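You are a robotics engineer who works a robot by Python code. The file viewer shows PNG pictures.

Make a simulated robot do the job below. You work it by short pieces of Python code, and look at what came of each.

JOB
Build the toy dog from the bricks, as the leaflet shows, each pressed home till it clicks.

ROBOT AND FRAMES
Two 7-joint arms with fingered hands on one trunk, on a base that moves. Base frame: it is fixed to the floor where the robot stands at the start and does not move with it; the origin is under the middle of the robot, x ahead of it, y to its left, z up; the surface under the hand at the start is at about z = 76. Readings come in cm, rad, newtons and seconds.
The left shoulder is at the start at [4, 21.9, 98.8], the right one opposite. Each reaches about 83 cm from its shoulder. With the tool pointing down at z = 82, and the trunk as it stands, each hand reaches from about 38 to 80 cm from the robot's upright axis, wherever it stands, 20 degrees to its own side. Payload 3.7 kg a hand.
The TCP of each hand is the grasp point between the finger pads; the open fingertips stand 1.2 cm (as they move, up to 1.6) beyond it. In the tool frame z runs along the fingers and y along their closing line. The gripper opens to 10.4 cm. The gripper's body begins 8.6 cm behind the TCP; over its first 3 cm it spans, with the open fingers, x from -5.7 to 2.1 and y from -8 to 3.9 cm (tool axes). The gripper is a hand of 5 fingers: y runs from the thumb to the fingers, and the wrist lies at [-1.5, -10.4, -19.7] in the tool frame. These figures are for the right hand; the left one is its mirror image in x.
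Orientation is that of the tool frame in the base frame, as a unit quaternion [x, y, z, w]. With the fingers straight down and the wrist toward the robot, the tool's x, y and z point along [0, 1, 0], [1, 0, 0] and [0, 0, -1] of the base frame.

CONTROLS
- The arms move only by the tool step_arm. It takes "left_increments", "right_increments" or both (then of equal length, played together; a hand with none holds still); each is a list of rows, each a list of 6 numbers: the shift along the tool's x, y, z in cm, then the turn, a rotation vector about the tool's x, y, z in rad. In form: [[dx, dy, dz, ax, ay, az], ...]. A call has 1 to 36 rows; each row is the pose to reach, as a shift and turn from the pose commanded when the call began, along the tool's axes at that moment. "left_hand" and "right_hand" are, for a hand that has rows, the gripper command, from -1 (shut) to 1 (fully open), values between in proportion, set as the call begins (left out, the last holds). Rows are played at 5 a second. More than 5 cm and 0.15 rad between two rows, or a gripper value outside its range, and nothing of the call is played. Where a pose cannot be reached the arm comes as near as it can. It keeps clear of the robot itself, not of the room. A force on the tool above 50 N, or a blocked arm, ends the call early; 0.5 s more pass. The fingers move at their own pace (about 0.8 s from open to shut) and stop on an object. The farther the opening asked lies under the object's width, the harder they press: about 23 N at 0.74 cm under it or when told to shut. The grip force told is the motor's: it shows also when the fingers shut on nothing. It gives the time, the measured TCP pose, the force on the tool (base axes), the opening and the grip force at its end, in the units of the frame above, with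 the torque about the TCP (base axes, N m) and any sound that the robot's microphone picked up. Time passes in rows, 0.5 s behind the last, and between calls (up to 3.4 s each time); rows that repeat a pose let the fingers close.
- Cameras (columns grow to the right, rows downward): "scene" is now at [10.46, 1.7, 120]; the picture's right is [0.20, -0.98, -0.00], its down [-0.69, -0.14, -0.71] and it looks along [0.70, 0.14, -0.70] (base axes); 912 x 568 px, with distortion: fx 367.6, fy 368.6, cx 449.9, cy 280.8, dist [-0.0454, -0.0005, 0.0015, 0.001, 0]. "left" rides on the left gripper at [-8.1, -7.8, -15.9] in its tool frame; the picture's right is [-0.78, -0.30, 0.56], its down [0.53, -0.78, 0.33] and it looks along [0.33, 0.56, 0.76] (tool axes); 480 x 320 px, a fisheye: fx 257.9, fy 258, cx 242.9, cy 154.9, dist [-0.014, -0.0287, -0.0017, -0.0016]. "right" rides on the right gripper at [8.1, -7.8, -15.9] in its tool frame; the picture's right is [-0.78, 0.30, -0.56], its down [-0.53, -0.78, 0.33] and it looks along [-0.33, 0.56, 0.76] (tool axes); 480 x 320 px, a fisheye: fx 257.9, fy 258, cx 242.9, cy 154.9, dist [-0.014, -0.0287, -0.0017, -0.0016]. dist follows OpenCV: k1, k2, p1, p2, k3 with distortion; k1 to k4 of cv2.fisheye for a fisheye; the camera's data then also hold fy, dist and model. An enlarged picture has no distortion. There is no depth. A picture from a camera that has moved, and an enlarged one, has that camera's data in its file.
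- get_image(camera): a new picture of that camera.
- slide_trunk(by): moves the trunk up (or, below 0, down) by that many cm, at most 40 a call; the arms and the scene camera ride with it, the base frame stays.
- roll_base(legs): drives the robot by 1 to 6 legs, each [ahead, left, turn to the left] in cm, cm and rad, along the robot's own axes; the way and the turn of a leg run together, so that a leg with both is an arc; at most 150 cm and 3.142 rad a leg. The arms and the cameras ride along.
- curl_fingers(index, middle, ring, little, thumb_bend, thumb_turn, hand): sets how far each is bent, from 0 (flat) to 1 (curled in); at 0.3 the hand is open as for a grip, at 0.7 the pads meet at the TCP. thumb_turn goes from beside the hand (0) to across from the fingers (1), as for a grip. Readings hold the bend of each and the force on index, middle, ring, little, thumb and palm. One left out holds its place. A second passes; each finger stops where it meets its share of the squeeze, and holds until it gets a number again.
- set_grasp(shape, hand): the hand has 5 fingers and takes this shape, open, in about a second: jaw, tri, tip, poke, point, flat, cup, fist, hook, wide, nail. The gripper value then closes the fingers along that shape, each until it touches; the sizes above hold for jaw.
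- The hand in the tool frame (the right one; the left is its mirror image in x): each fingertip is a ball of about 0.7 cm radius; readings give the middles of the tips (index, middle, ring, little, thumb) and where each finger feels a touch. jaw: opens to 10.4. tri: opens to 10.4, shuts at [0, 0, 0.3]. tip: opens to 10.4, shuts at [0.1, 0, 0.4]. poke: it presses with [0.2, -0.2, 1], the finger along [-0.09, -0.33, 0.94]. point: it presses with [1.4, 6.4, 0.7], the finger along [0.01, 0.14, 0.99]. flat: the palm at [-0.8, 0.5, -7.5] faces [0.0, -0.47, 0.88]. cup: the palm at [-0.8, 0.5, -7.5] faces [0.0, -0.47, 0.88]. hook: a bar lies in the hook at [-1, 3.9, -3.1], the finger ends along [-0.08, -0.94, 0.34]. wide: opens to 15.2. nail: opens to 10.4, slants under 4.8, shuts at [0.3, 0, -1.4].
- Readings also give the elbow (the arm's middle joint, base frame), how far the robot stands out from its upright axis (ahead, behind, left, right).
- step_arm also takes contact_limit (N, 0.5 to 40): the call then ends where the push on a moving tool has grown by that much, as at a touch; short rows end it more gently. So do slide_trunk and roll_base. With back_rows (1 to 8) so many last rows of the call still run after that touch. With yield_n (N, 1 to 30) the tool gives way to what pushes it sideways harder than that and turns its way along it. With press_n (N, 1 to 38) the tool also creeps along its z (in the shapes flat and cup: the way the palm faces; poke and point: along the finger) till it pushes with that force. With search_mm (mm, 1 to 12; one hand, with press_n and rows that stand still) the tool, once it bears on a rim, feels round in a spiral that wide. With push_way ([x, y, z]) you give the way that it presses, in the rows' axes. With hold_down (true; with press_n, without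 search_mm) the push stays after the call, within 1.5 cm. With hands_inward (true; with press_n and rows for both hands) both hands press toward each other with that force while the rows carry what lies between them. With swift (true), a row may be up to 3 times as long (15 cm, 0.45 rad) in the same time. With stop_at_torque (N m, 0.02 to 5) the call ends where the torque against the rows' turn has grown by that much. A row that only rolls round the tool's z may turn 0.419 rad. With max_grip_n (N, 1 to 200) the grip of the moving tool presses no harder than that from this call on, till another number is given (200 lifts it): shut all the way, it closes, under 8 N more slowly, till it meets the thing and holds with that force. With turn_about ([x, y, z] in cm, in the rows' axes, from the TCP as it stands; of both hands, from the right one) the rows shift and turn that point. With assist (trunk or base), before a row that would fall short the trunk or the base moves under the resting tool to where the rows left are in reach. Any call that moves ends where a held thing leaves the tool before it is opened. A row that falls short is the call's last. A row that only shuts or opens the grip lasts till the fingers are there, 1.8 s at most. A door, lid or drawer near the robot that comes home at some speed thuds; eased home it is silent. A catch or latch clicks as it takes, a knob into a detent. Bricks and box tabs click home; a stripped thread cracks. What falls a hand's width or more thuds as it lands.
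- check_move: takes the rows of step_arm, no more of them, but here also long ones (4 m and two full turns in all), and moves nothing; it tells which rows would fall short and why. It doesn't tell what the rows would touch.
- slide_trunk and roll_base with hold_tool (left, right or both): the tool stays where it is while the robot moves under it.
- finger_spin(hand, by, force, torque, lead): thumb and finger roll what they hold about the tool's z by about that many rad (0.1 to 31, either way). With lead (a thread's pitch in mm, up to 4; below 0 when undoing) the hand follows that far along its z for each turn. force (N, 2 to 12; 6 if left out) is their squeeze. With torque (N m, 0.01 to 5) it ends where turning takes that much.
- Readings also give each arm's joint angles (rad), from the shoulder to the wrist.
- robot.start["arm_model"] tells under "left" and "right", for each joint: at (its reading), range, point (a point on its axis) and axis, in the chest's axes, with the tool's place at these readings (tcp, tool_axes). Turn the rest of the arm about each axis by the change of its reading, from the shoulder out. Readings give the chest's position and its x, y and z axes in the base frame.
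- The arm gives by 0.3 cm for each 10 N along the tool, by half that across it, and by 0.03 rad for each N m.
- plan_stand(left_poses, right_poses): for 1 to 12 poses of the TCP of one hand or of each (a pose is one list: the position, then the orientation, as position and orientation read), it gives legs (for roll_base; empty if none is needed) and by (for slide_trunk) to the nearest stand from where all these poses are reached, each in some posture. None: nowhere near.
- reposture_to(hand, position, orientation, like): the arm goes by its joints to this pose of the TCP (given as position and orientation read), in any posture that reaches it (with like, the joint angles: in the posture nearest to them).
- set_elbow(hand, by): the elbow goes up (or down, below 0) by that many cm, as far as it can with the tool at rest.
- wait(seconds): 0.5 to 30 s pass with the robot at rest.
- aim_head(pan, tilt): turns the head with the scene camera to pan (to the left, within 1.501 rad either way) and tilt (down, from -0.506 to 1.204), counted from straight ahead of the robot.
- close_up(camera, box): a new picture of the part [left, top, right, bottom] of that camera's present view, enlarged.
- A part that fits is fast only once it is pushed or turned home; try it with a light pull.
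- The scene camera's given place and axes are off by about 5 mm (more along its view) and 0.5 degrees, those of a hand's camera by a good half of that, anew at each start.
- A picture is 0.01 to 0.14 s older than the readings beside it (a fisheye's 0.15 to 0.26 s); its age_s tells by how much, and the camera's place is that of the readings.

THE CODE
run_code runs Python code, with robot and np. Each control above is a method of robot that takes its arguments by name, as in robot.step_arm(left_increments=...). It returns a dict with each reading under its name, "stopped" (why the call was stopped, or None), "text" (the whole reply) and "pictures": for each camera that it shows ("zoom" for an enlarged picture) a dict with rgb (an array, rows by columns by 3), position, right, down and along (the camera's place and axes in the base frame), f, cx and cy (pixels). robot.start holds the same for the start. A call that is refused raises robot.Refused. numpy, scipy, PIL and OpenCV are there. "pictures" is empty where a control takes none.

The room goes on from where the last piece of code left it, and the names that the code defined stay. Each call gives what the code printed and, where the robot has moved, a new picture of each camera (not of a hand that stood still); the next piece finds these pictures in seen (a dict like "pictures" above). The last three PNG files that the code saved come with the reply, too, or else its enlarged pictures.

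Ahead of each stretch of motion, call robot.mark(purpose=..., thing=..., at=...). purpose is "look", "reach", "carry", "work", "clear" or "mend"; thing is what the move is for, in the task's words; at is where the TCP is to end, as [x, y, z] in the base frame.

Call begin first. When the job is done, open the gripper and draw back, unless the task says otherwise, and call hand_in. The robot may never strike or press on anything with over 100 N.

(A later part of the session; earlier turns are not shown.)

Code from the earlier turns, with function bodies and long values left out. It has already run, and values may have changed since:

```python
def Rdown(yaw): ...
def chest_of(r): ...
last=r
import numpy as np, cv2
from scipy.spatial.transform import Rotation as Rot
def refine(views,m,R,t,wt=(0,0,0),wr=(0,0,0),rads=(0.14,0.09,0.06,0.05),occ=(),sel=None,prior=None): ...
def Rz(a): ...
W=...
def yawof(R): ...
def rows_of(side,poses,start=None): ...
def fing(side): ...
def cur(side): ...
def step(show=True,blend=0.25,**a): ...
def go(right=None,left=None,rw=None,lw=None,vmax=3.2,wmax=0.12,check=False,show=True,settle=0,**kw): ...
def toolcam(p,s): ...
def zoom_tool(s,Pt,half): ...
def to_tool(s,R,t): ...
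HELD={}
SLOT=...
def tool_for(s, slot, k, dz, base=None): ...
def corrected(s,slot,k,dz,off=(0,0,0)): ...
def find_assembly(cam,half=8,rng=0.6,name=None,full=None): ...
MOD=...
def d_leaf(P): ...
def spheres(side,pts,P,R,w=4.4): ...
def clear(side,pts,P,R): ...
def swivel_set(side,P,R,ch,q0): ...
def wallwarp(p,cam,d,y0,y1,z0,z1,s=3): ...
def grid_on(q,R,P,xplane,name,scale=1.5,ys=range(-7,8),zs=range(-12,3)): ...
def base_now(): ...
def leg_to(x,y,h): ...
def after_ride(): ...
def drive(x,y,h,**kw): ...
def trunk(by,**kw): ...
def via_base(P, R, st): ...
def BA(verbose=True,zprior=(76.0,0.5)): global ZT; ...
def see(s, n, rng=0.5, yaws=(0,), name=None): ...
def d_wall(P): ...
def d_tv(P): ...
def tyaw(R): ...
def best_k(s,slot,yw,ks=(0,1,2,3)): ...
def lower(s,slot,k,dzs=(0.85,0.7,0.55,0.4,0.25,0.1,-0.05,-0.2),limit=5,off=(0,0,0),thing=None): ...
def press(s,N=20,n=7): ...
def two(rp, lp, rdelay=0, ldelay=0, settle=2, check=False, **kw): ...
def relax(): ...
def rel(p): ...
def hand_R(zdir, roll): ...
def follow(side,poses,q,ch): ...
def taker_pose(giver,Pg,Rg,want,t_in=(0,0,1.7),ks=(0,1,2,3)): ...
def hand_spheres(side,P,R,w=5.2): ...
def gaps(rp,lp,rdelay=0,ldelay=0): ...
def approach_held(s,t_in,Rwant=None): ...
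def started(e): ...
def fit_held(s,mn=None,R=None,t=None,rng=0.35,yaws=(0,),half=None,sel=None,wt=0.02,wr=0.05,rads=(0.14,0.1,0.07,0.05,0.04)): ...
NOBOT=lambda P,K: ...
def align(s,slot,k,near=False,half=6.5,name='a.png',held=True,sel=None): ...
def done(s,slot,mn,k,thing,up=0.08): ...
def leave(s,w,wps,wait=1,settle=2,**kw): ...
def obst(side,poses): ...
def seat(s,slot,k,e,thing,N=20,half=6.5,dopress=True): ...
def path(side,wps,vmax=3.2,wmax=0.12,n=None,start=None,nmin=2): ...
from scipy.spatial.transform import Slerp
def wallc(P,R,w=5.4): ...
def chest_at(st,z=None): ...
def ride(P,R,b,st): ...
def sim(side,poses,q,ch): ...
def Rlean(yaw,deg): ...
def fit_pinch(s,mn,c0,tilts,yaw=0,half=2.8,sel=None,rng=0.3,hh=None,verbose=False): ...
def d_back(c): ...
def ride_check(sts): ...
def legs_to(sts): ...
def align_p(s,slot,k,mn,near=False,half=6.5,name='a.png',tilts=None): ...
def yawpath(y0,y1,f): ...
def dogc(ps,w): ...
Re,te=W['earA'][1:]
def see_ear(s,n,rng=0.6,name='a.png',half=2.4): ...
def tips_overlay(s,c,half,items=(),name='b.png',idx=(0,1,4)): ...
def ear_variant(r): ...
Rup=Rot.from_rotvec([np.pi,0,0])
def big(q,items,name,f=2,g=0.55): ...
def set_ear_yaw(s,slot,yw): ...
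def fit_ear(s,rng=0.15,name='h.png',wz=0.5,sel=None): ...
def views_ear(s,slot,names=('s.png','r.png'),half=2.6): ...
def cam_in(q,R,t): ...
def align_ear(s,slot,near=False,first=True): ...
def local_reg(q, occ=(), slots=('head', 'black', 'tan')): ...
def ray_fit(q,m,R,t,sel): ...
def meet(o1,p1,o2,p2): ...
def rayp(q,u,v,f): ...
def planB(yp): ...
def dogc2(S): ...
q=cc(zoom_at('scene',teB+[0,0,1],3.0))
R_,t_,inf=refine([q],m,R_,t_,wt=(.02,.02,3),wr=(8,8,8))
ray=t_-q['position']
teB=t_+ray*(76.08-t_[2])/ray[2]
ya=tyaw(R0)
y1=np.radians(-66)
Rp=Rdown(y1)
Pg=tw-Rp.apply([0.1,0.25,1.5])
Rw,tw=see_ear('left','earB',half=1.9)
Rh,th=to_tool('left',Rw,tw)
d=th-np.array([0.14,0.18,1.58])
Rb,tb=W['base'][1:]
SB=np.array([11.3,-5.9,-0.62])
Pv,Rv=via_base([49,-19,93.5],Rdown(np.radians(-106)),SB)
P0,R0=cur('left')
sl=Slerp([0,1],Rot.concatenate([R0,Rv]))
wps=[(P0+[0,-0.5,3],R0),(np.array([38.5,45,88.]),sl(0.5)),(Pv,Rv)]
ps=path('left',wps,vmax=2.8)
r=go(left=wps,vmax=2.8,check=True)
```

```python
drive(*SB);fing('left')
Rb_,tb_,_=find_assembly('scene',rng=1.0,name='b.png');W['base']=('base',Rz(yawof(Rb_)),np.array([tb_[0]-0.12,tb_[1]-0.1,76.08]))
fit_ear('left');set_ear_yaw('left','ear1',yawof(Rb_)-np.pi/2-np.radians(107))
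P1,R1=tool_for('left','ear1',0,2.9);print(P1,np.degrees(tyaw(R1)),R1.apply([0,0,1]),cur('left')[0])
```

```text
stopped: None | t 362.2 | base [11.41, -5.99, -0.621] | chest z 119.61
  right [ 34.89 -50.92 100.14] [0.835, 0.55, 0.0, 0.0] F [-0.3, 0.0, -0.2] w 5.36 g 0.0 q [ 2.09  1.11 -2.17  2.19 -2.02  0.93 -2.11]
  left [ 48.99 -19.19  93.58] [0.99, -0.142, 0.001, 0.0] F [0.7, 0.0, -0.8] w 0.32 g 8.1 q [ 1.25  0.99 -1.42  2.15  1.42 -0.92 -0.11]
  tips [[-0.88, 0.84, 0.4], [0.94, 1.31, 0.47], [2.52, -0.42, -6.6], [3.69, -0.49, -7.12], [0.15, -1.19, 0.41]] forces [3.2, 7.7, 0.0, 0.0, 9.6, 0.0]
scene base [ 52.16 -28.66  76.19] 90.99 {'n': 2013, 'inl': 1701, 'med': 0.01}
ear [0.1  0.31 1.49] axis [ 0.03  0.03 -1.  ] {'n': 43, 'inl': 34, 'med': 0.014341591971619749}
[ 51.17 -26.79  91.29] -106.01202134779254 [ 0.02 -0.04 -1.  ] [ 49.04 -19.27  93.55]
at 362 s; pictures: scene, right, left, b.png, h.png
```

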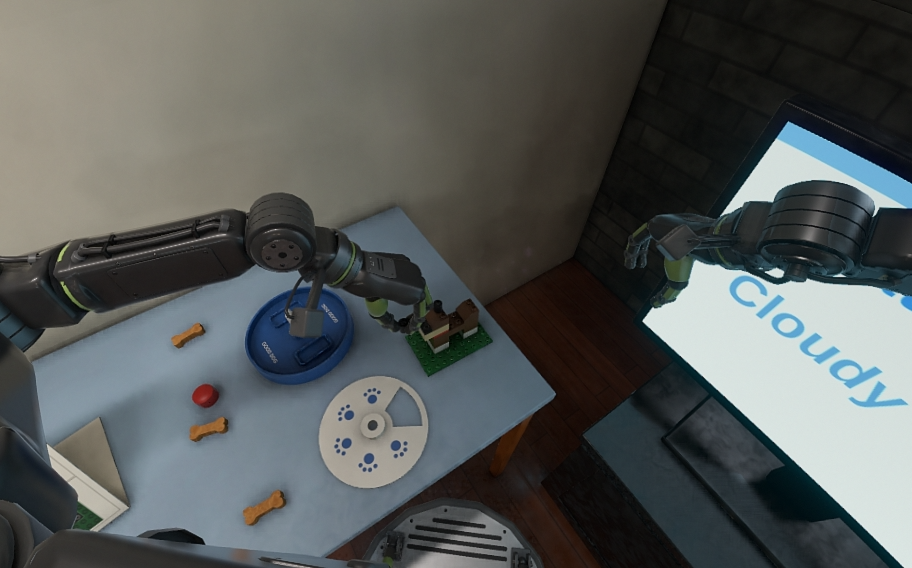

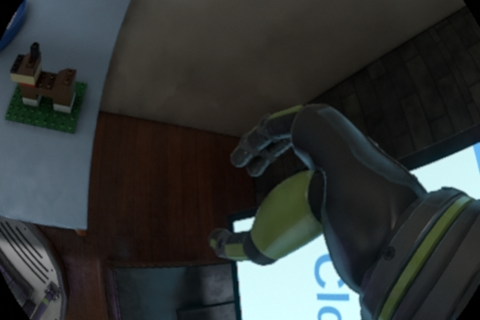

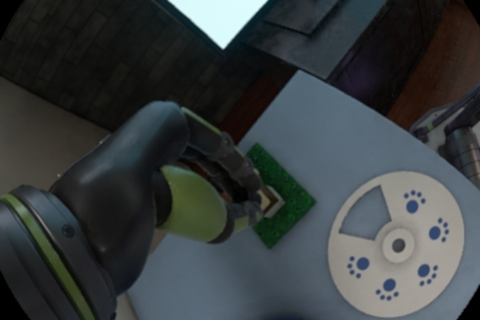

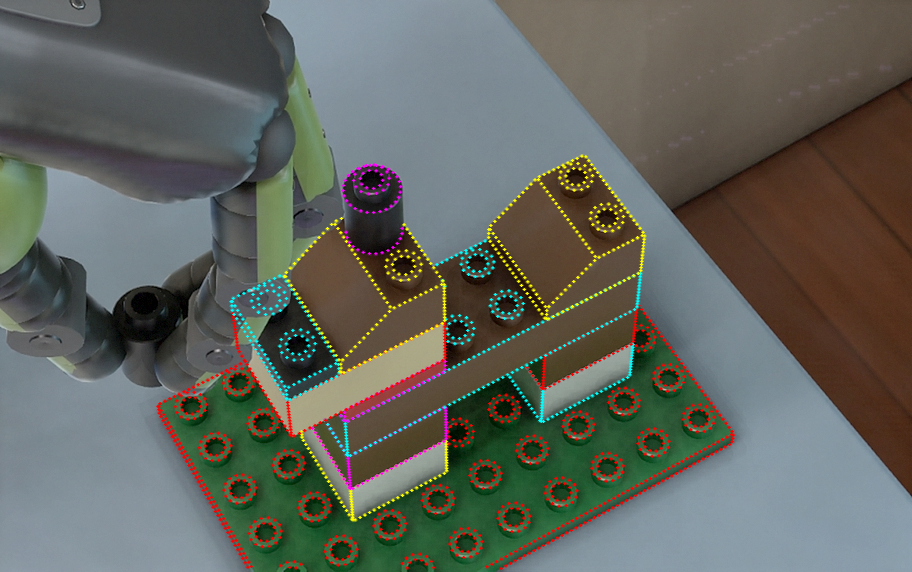

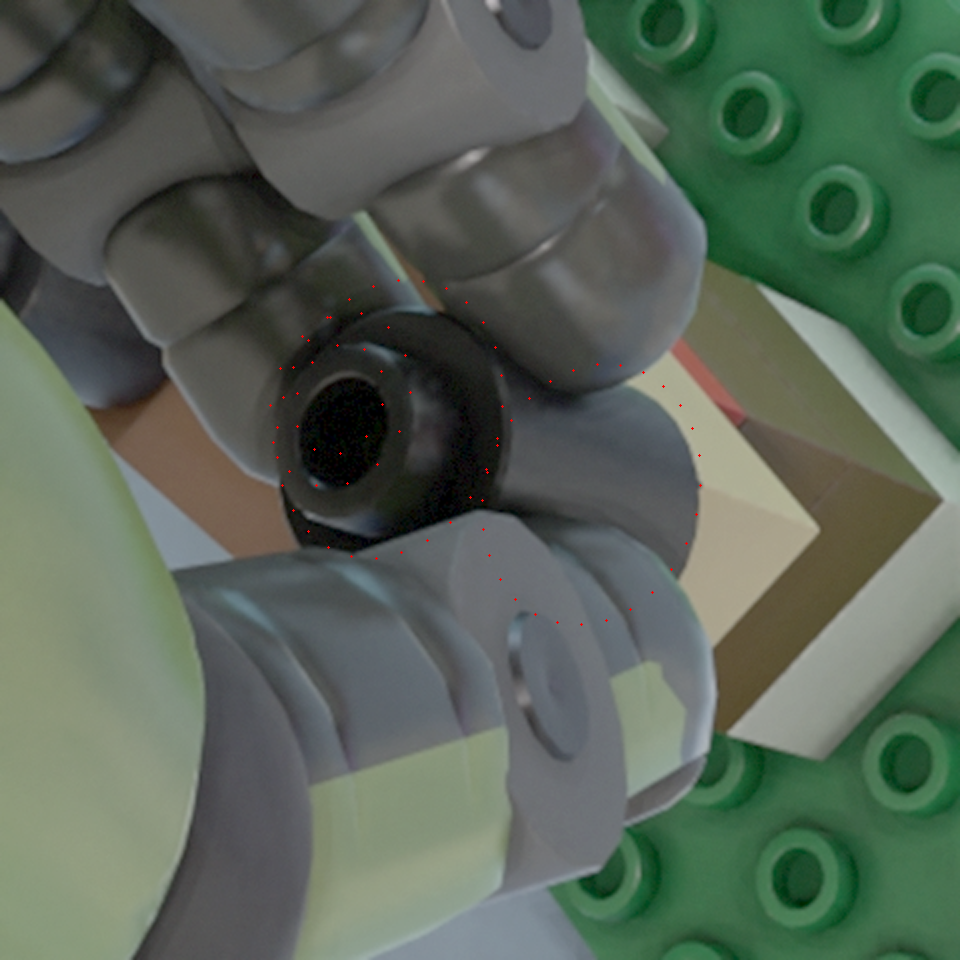

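```python
def fit_ear(s,rng=0.1,name='h.png',wz=1.0,sel=None,t0=None):
    mn,R,t=HELD[s];t=t if t0 is None else np.array(t0,float);m=MOD['ear'];q=toolcam(zoom_tool(s,t+R.apply([0,0,1.15]),1.8),s);out=[]
    for dx,dy in[(0,0),(1,0),(-1,0),(0,1),(0,-1),(.7,.7),(-.7,-.7),(.7,-.7),(-.7,.7)]:
        R1,t1,inf=refine([q],m,R,t+[dx*rng,dy*rng,0],wt=(.03,.03,wz),wr=(.1,.1,8),rads=(0.08,0.06,0.05,0.04),sel=sel)
        out.append((inf['inl']-1200*inf['med'],R1,t1,inf))
    _,R1,t1,inf=max(out,key=lambda o:o[0])
    HELD[s]=(mn,R1,t1);print('ear',t1,'axis',np.round(R1.apply([0,0,1]),3),inf);big(q,[(m,R1,t1)],name)
mn,Rh,th=HELD['left'];HELD['left']=(mn,Rot.from_rotvec([-0.02,-0.03,0])*Rup,np.array([0.16,0.26,1.56]));print(HELD['left'][1].apply([0,0,1]))
fit_ear('left');set_ear_yaw('left','ear1',yawof(Rb_)-np.pi/2-np.radians(107))
P1,R1=tool_for('left','ear1',0,2.9);P1=P1+Rb_.apply([0,0.25,0]);print(P1,np.degrees(tyaw(R1)),R1.apply([0,0,1]))
go(left=[(P1+[-0.4,1.8,1.0],R1),(P1,R1)],vmax=2.2,settle=3)
fit_ear('left');e,er=align('left','ear1',0,held=False)
V=views_ear('left','ear1',names=('s.png',),half=3.4)
```

```text
[ 0.03 -0.02 -1.  ]
ear [0.19 0.26 1.57] axis [ 0.04 -0.   -1.  ] {'n': 54, 'inl': 49, 'med': 0.00909687434532229}
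[ 50.8  -26.87  91.38] -106.01202134779254 [ 0.03 -0.01 -1.  ]
stopped: None | t 364.6 | base [11.41, -5.98, -0.621] | chest z 119.68
  > left joints allow a turn about the tool's z of: [2.967, -2.793]
  left [ 50.79 -26.82  91.29] [0.99, -0.14, 0.017, 0.0] F [0.1, -0.3, -0.7] w 0.32 g 8.5 q [ 1.24  0.75 -1.44  1.91  1.34 -0.92 -0.1 ]
ear [0.18 0.27 1.57] axis [ 0.04 -0.01 -1.  ] {'n': 54, 'inl': 51, 'med': 0.007830893668979003}
assembly {'n': 1898, 'inl': 1374, 'med': 0.0147} base in world [ 52.06 -28.72  76.12] axis [0.01 0.   1.  ] 91.13
brick minus slot (dog frame) [-0.03  0.35  2.83] rot deg [ 0.04 -0.06 -0.16]
scene base [ 52.14 -28.65  76.19] 91.03 {'n': 2040, 'inl': 1759, 'med': 0.0102}
at 365 s; pictures: scene, left, h.png, a.png, s.png
```

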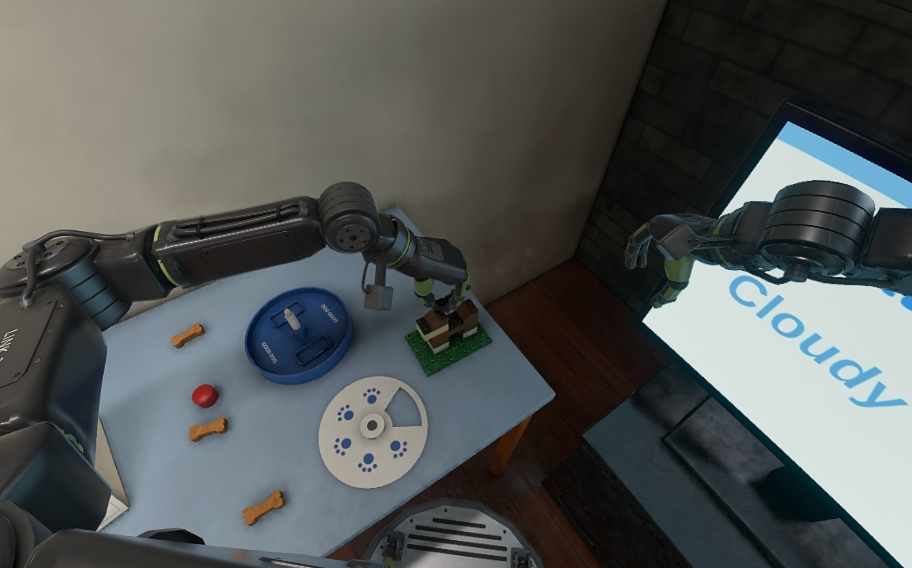

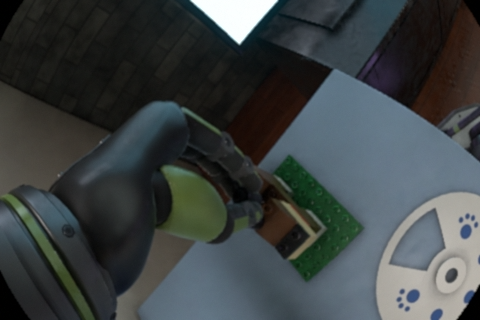

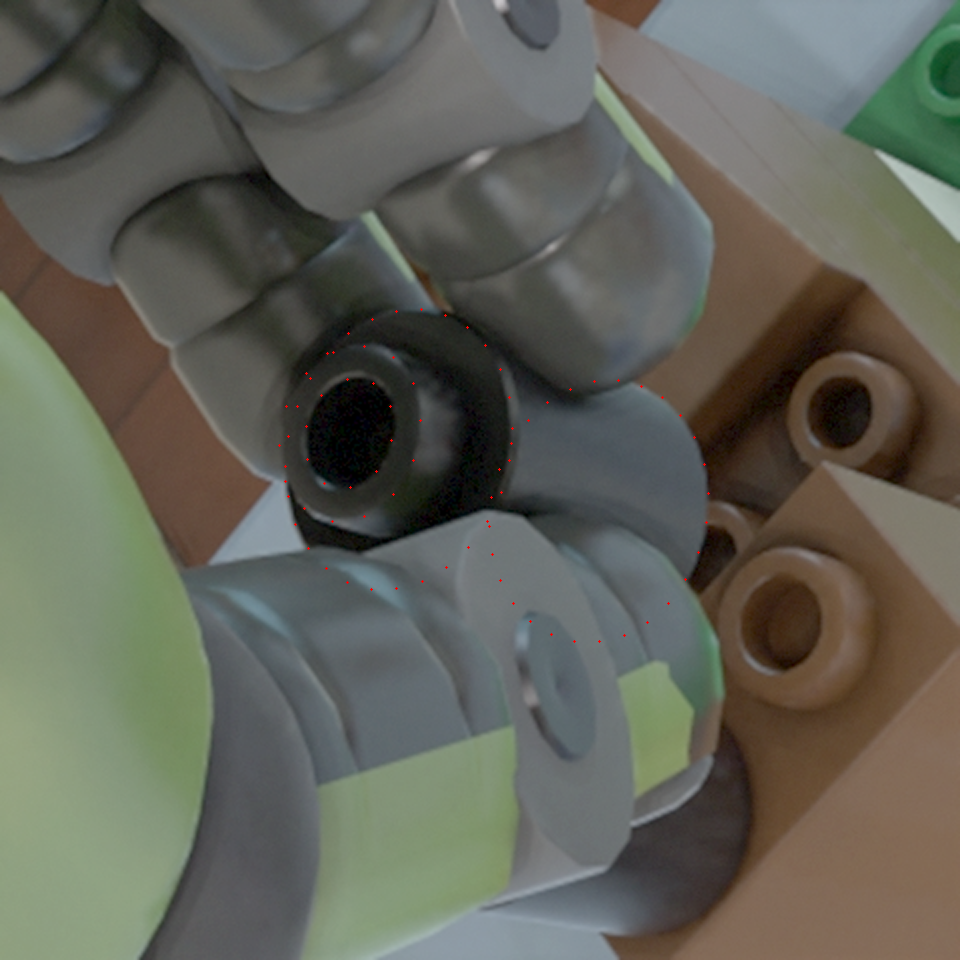

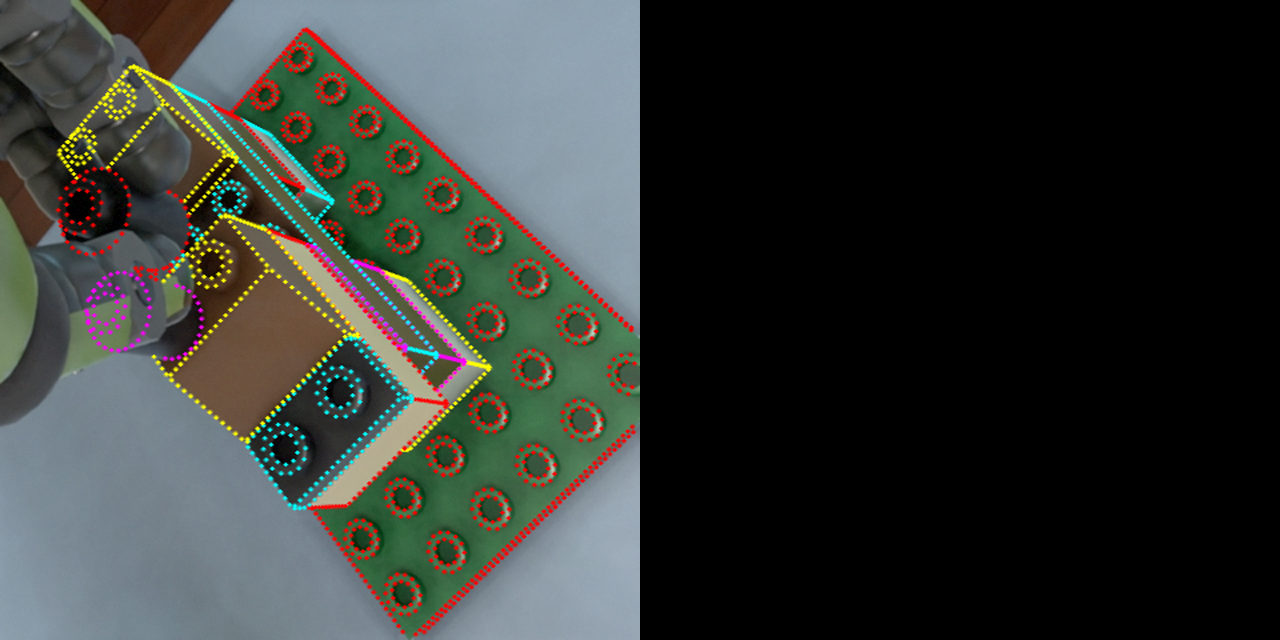

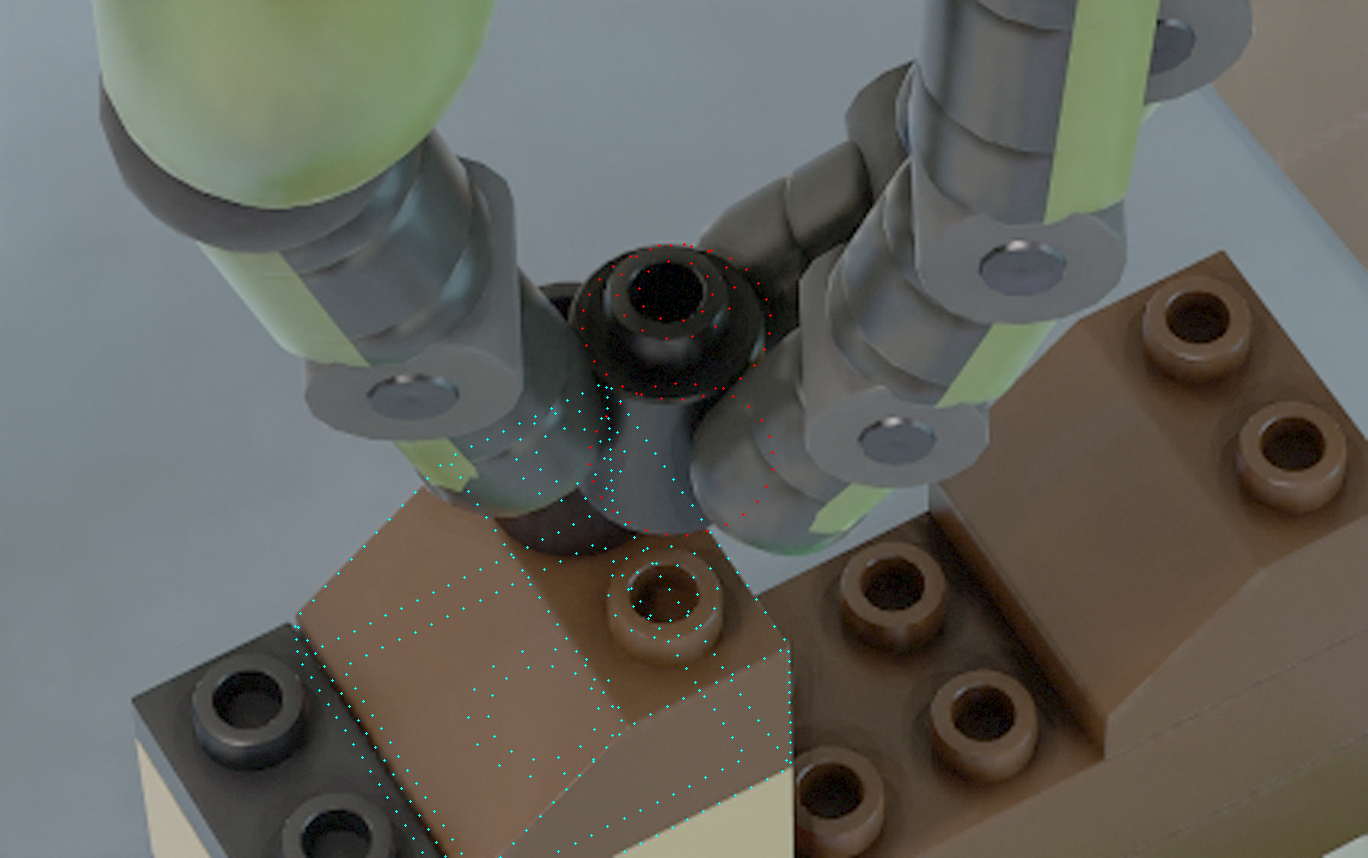

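```python
poses=[corrected('left','ear1',0,d,(0,o,0)) for d,o in((2.5,0.28),(2.1,0.22),(1.7,0.18),(1.3,0.15),(0.95,0.12),(0.72,0.1),(0.72,0.1),(0.72,0.1),(0.72,0.1))]
step(left_increments=rows_of('left',poses),contact_limit=2.5);fing('left');print(last['left_touch'])
fit_ear('left');e,er=align('left','ear1',0,held=False)
V=views_ear('left','ear1',names=('s.png',))
```

```text
stopped: None | t 366.6 | base [11.41, -5.98, -0.621] | chest z 119.68
  > left joints allow a turn about the tool's z of: [2.967, -2.793]
  left [ 51.07 -26.88  89.47] [0.99, -0.14, 0.017, 0.001] F [-0.5, -0.5, -0.1] w 0.35 g 8.3 q [ 1.21  0.74 -1.45  1.89  1.32 -0.89 -0.12]
  tips [[-0.88, 0.84, 0.4], [0.94, 1.31, 0.47], [2.52, -0.42, -6.6], [3.69, -0.49, -7.12], [-0.03, -1.12, 0.42]] forces [3.7, 7.6, 0.1, 0.0, 9.9, 0.0]
[[-0.43, 0.61, 0.44], [0.73, 0.74, 0.51], None, None, [0.1, -0.63, 0.36]]
ear [0.16 0.27 1.57] axis [ 0.04 -0.   -1.  ] {'n': 53, 'inl': 50, 'med': 0.008099614190837628}
assembly {'n': 1844, 'inl': 1316, 'med': 0.0138} base in world [ 52.06 -28.81  76.05] axis [0.01 0.   1.  ] 91.26
brick minus slot (dog frame) [0.06 0.11 0.84] rot deg [-0.06 -0.26 -0.18]
scene base [ 52.14 -28.66  76.2 ] 91.03 {'n': 2002, 'inl': 1698, 'med': 0.0101}
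at 367 s; pictures: scene, left, h.png, a.png, s.png
```

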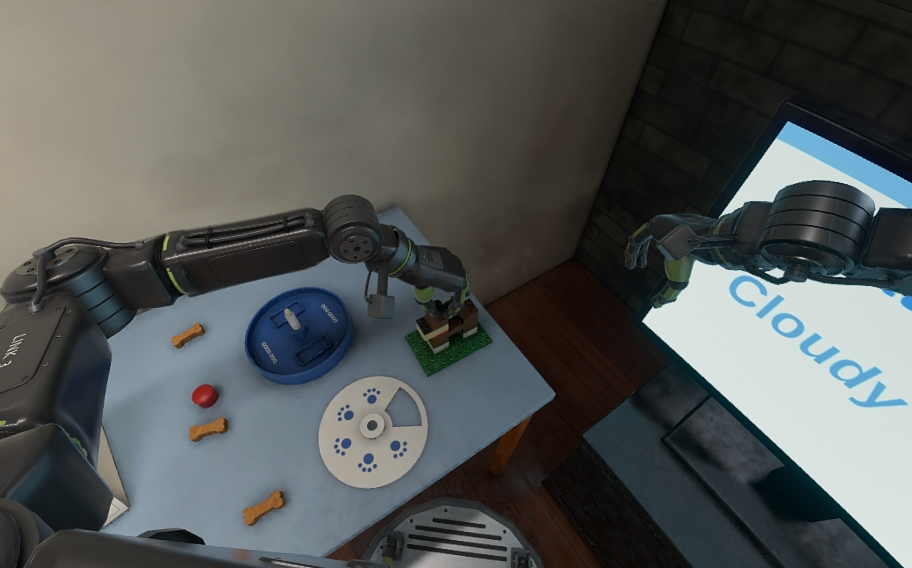

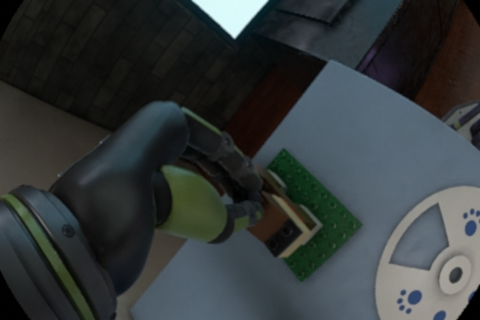

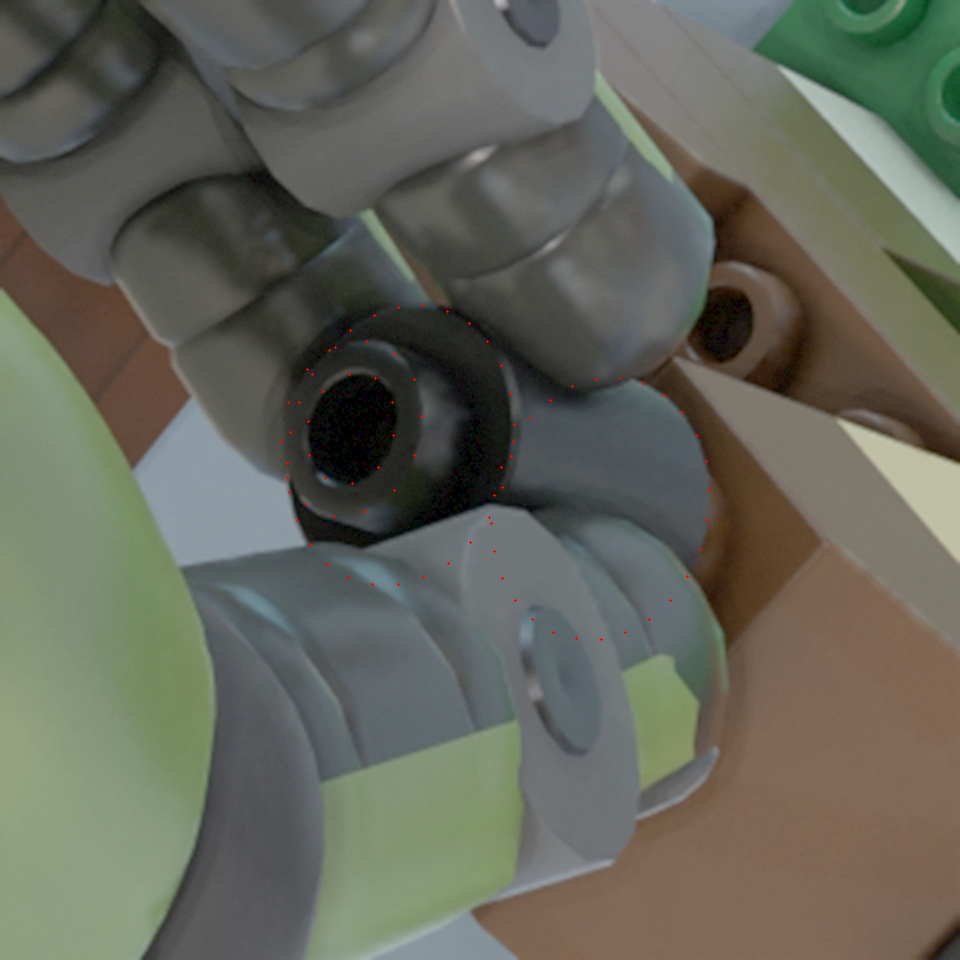

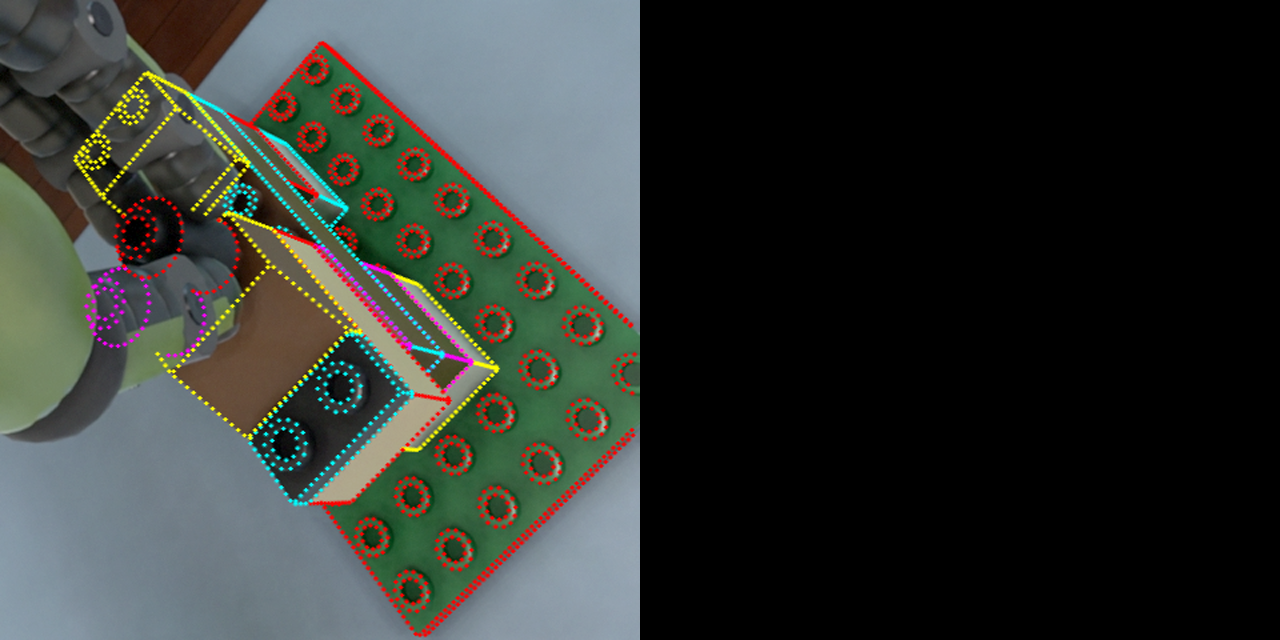

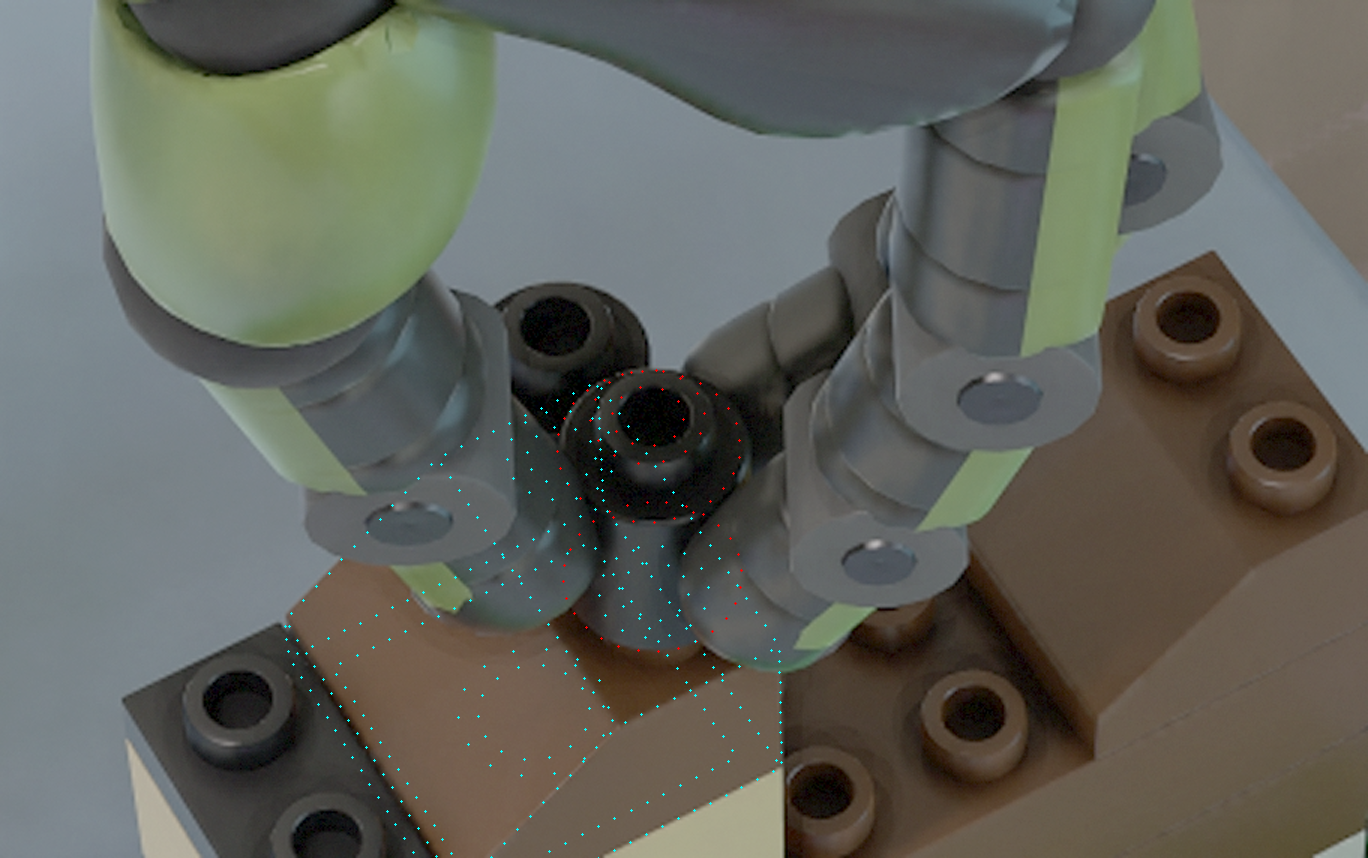

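```python
lower('left','ear1',0,dzs=(0.72,0.6,0.5,0.4,0.3,0.2,0.1,0.0,-0.1),limit=2.5,off=(0.01,0.02,0),thing='black round brick (second ear)');print(last['left_touch'])
fit_ear('left');e,er=align('left','ear1',0,held=False)
if np.hypot(e[0],e[1])<0.09 and e[2]<0.34:
    press('left',9,7);print(last['left_touch'])
    fit_ear('left',wz=0.4);e,er=align('left','ear1',0,held=False)
V=views_ear('left','ear1',names=('s.png',))
```

```text
stopped: stopped in row 7 (left hand): the force on the tool changed by as much as was asked; the commanded pose now lies on the row's line, as far along as the tool got | t 368.4 | base [11.41, -5.98, -0.621] | chest z 119.68
  > left joints allow a turn about the tool's z of: [2.967, -2.793]
  > stopped in row 7 (left hand): the force on the tool changed by as much as was asked; the commanded pose now lies on the row's line, as far along as the tool got
  left [ 51.1  -26.84  88.99] [0.991, -0.136, 0.016, 0.004] F [0.4, -0.7, 1.0] w 0.3 g 10.0 q [ 1.19  0.74 -1.45  1.88  1.31 -0.87 -0.12]
  tips [[-0.88, 0.84, 0.4], [0.75, 1.3, 0.49], [2.52, -0.42, -6.6], [3.69, -0.49, -7.12], [-0.03, -1.12, 0.42]] forces [4.1, 10.4, 0.0, 0.0, 11.9, 0.1]
  torque [0.03, 0.01, 0.04]
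[[-0.58, 0.49, 0.4], [0.6, 0.76, 0.49], None, None, [0.11, -0.6, 0.47]]
ear [0.13 0.26 1.57] axis [ 0.04  0.01 -1.  ] {'n': 55, 'inl': 49, 'med': 0.009108216057143948}
assembly {'n': 1842, 'inl': 1306, 'med': 0.0143} base in world [ 52.03 -28.8   76.08] axis [0.01 0.   1.  ] 90.86
brick minus slot (dog frame) [0.04 0.05 0.35] rot deg [ 0.01 -0.81  0.55]
scene base [ 52.18 -28.71  76.2 ] 90.82 {'n': 2005, 'inl': 1727, 'med': 0.0101}
at 368 s; pictures: scene, left, h.png, a.png, s.png
```

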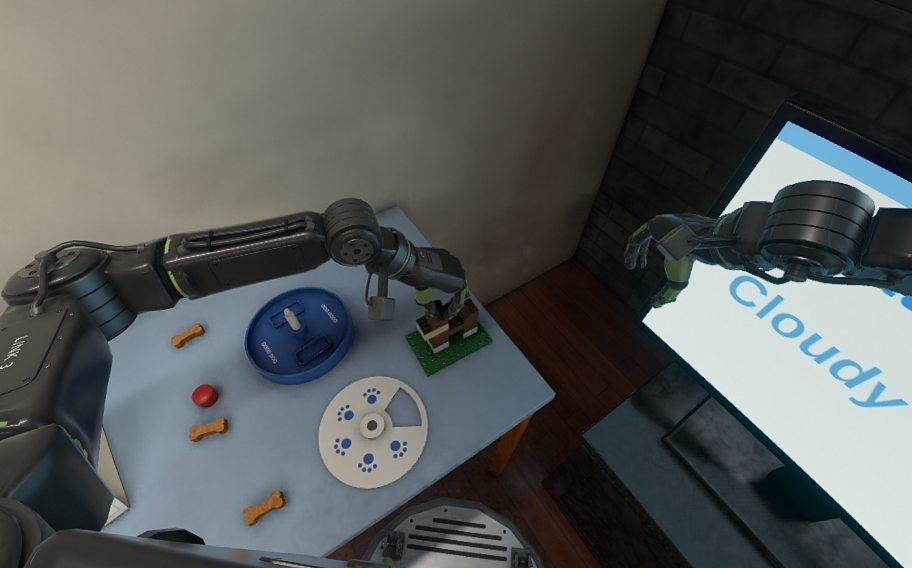

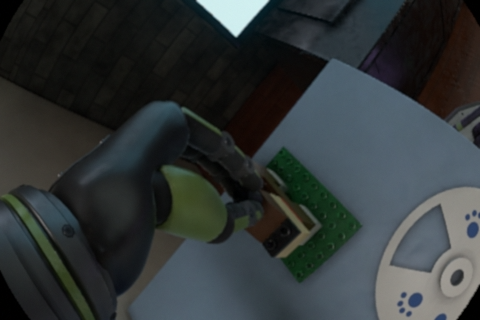

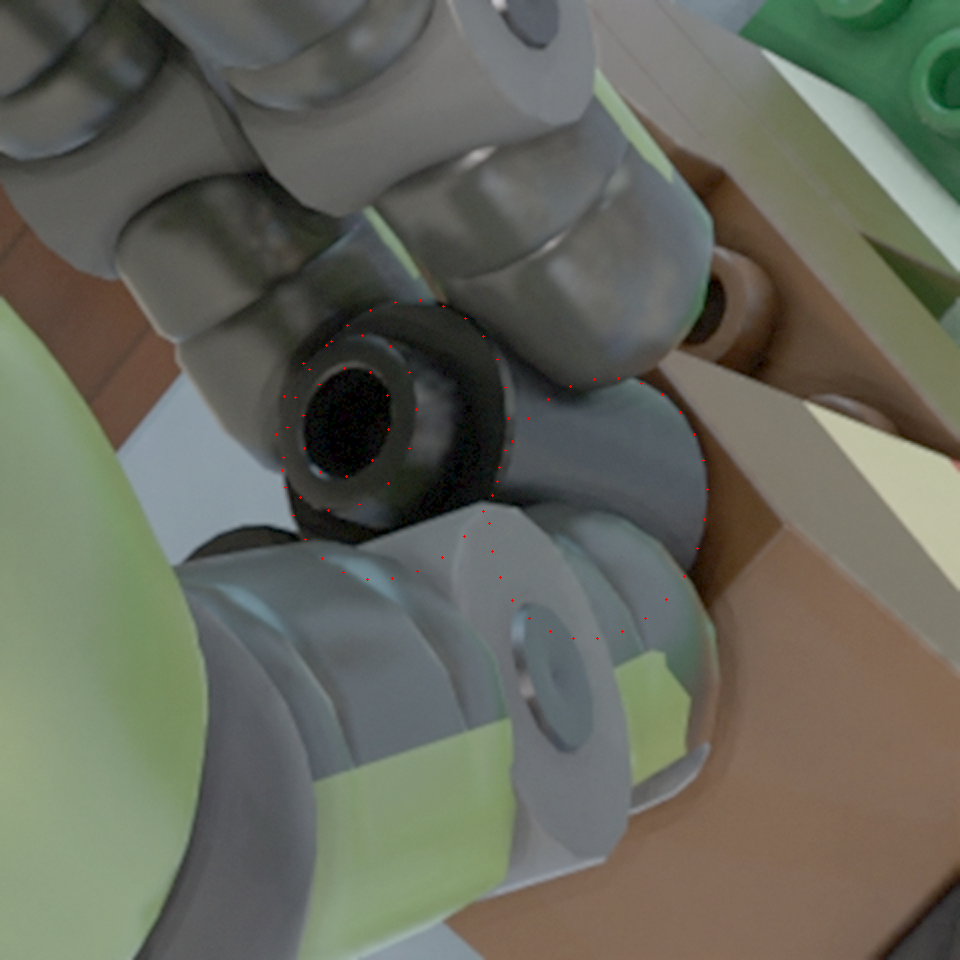

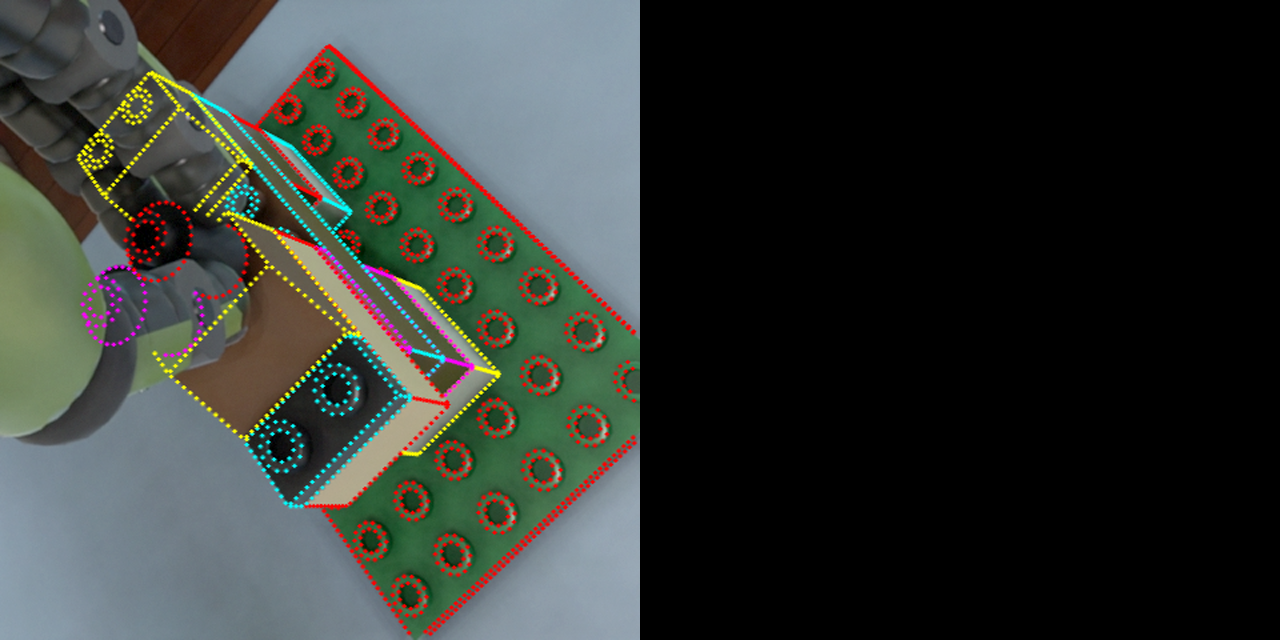

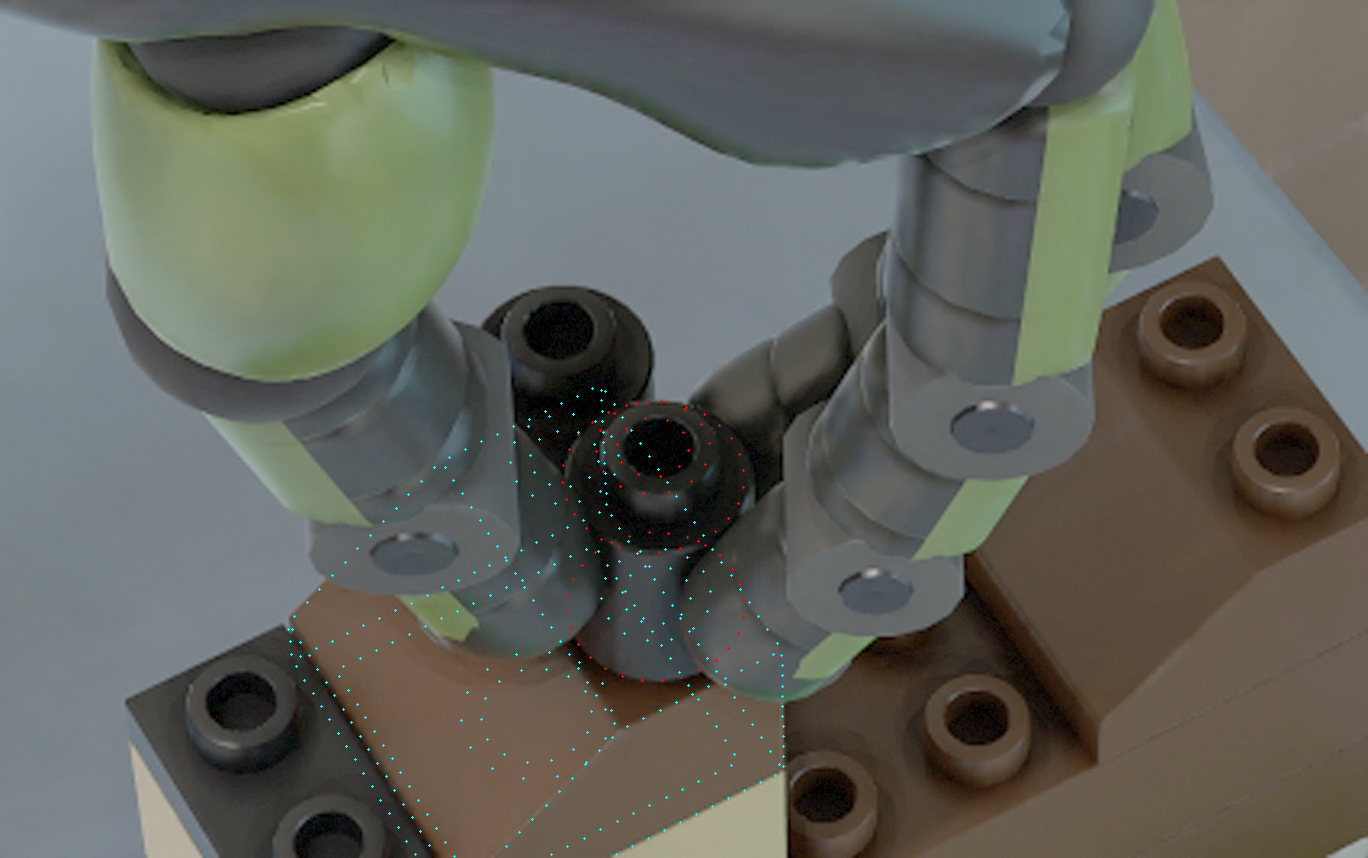

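```python
press('left',9,7);print(last['left_touch'])
fit_ear('left',wz=0.4);e,er=align('left','ear1',0,held=False)
V=views_ear('left','ear1',names=('s.png',))
```

```text
stopped: None | t 370.1 | base [11.41, -5.98, -0.621] | chest z 119.59
  > left joints allow a turn about the tool's z of: [2.967, -2.793]
  > heard: click
  left [ 51.09 -27.06  88.52] [0.991, -0.136, 0.018, 0.004] F [0.2, 0.7, 8.2] w 0.43 g 12.7 q [ 1.18  0.74 -1.46  1.87  1.29 -0.86 -0.12]
  tips [[-0.86, 0.74, 0.32], [0.75, 1.17, 0.37], [2.52, -0.42, -6.6], [3.69, -0.49, -7.12], [-0.01, -1.13, 0.25]] forces [6.3, 11.2, 0.1, 0.0, 15.0, 0.1]
  mean [-0.12, 0.69, 6.33] torque [-0.02, 0.0, 0.03]
[[-0.52, 0.51, 0.32], [0.59, 0.77, 0.41], None, None, [0.09, -0.78, 0.31]]
ear [0.22 0.36 1.6 ] axis [ 0.04 -0.03 -1.  ] {'n': 54, 'inl': 47, 'med': 0.009938454008636497}
assembly {'n': 1859, 'inl': 1279, 'med': 0.0149} base in world [ 52.04 -28.92  76.19] axis [ 0.   -0.01  1.  ] 90.77
brick minus slot (dog frame) [-0.11 -0.   -0.11] rot deg [0.58 1.78 0.55]
scene base [ 52.17 -28.71  76.17] 90.7 {'n': 1952, 'inl': 1657, 'med': 0.0098}
at 370 s; pictures: scene, left, h.png, a.png, s.png
```

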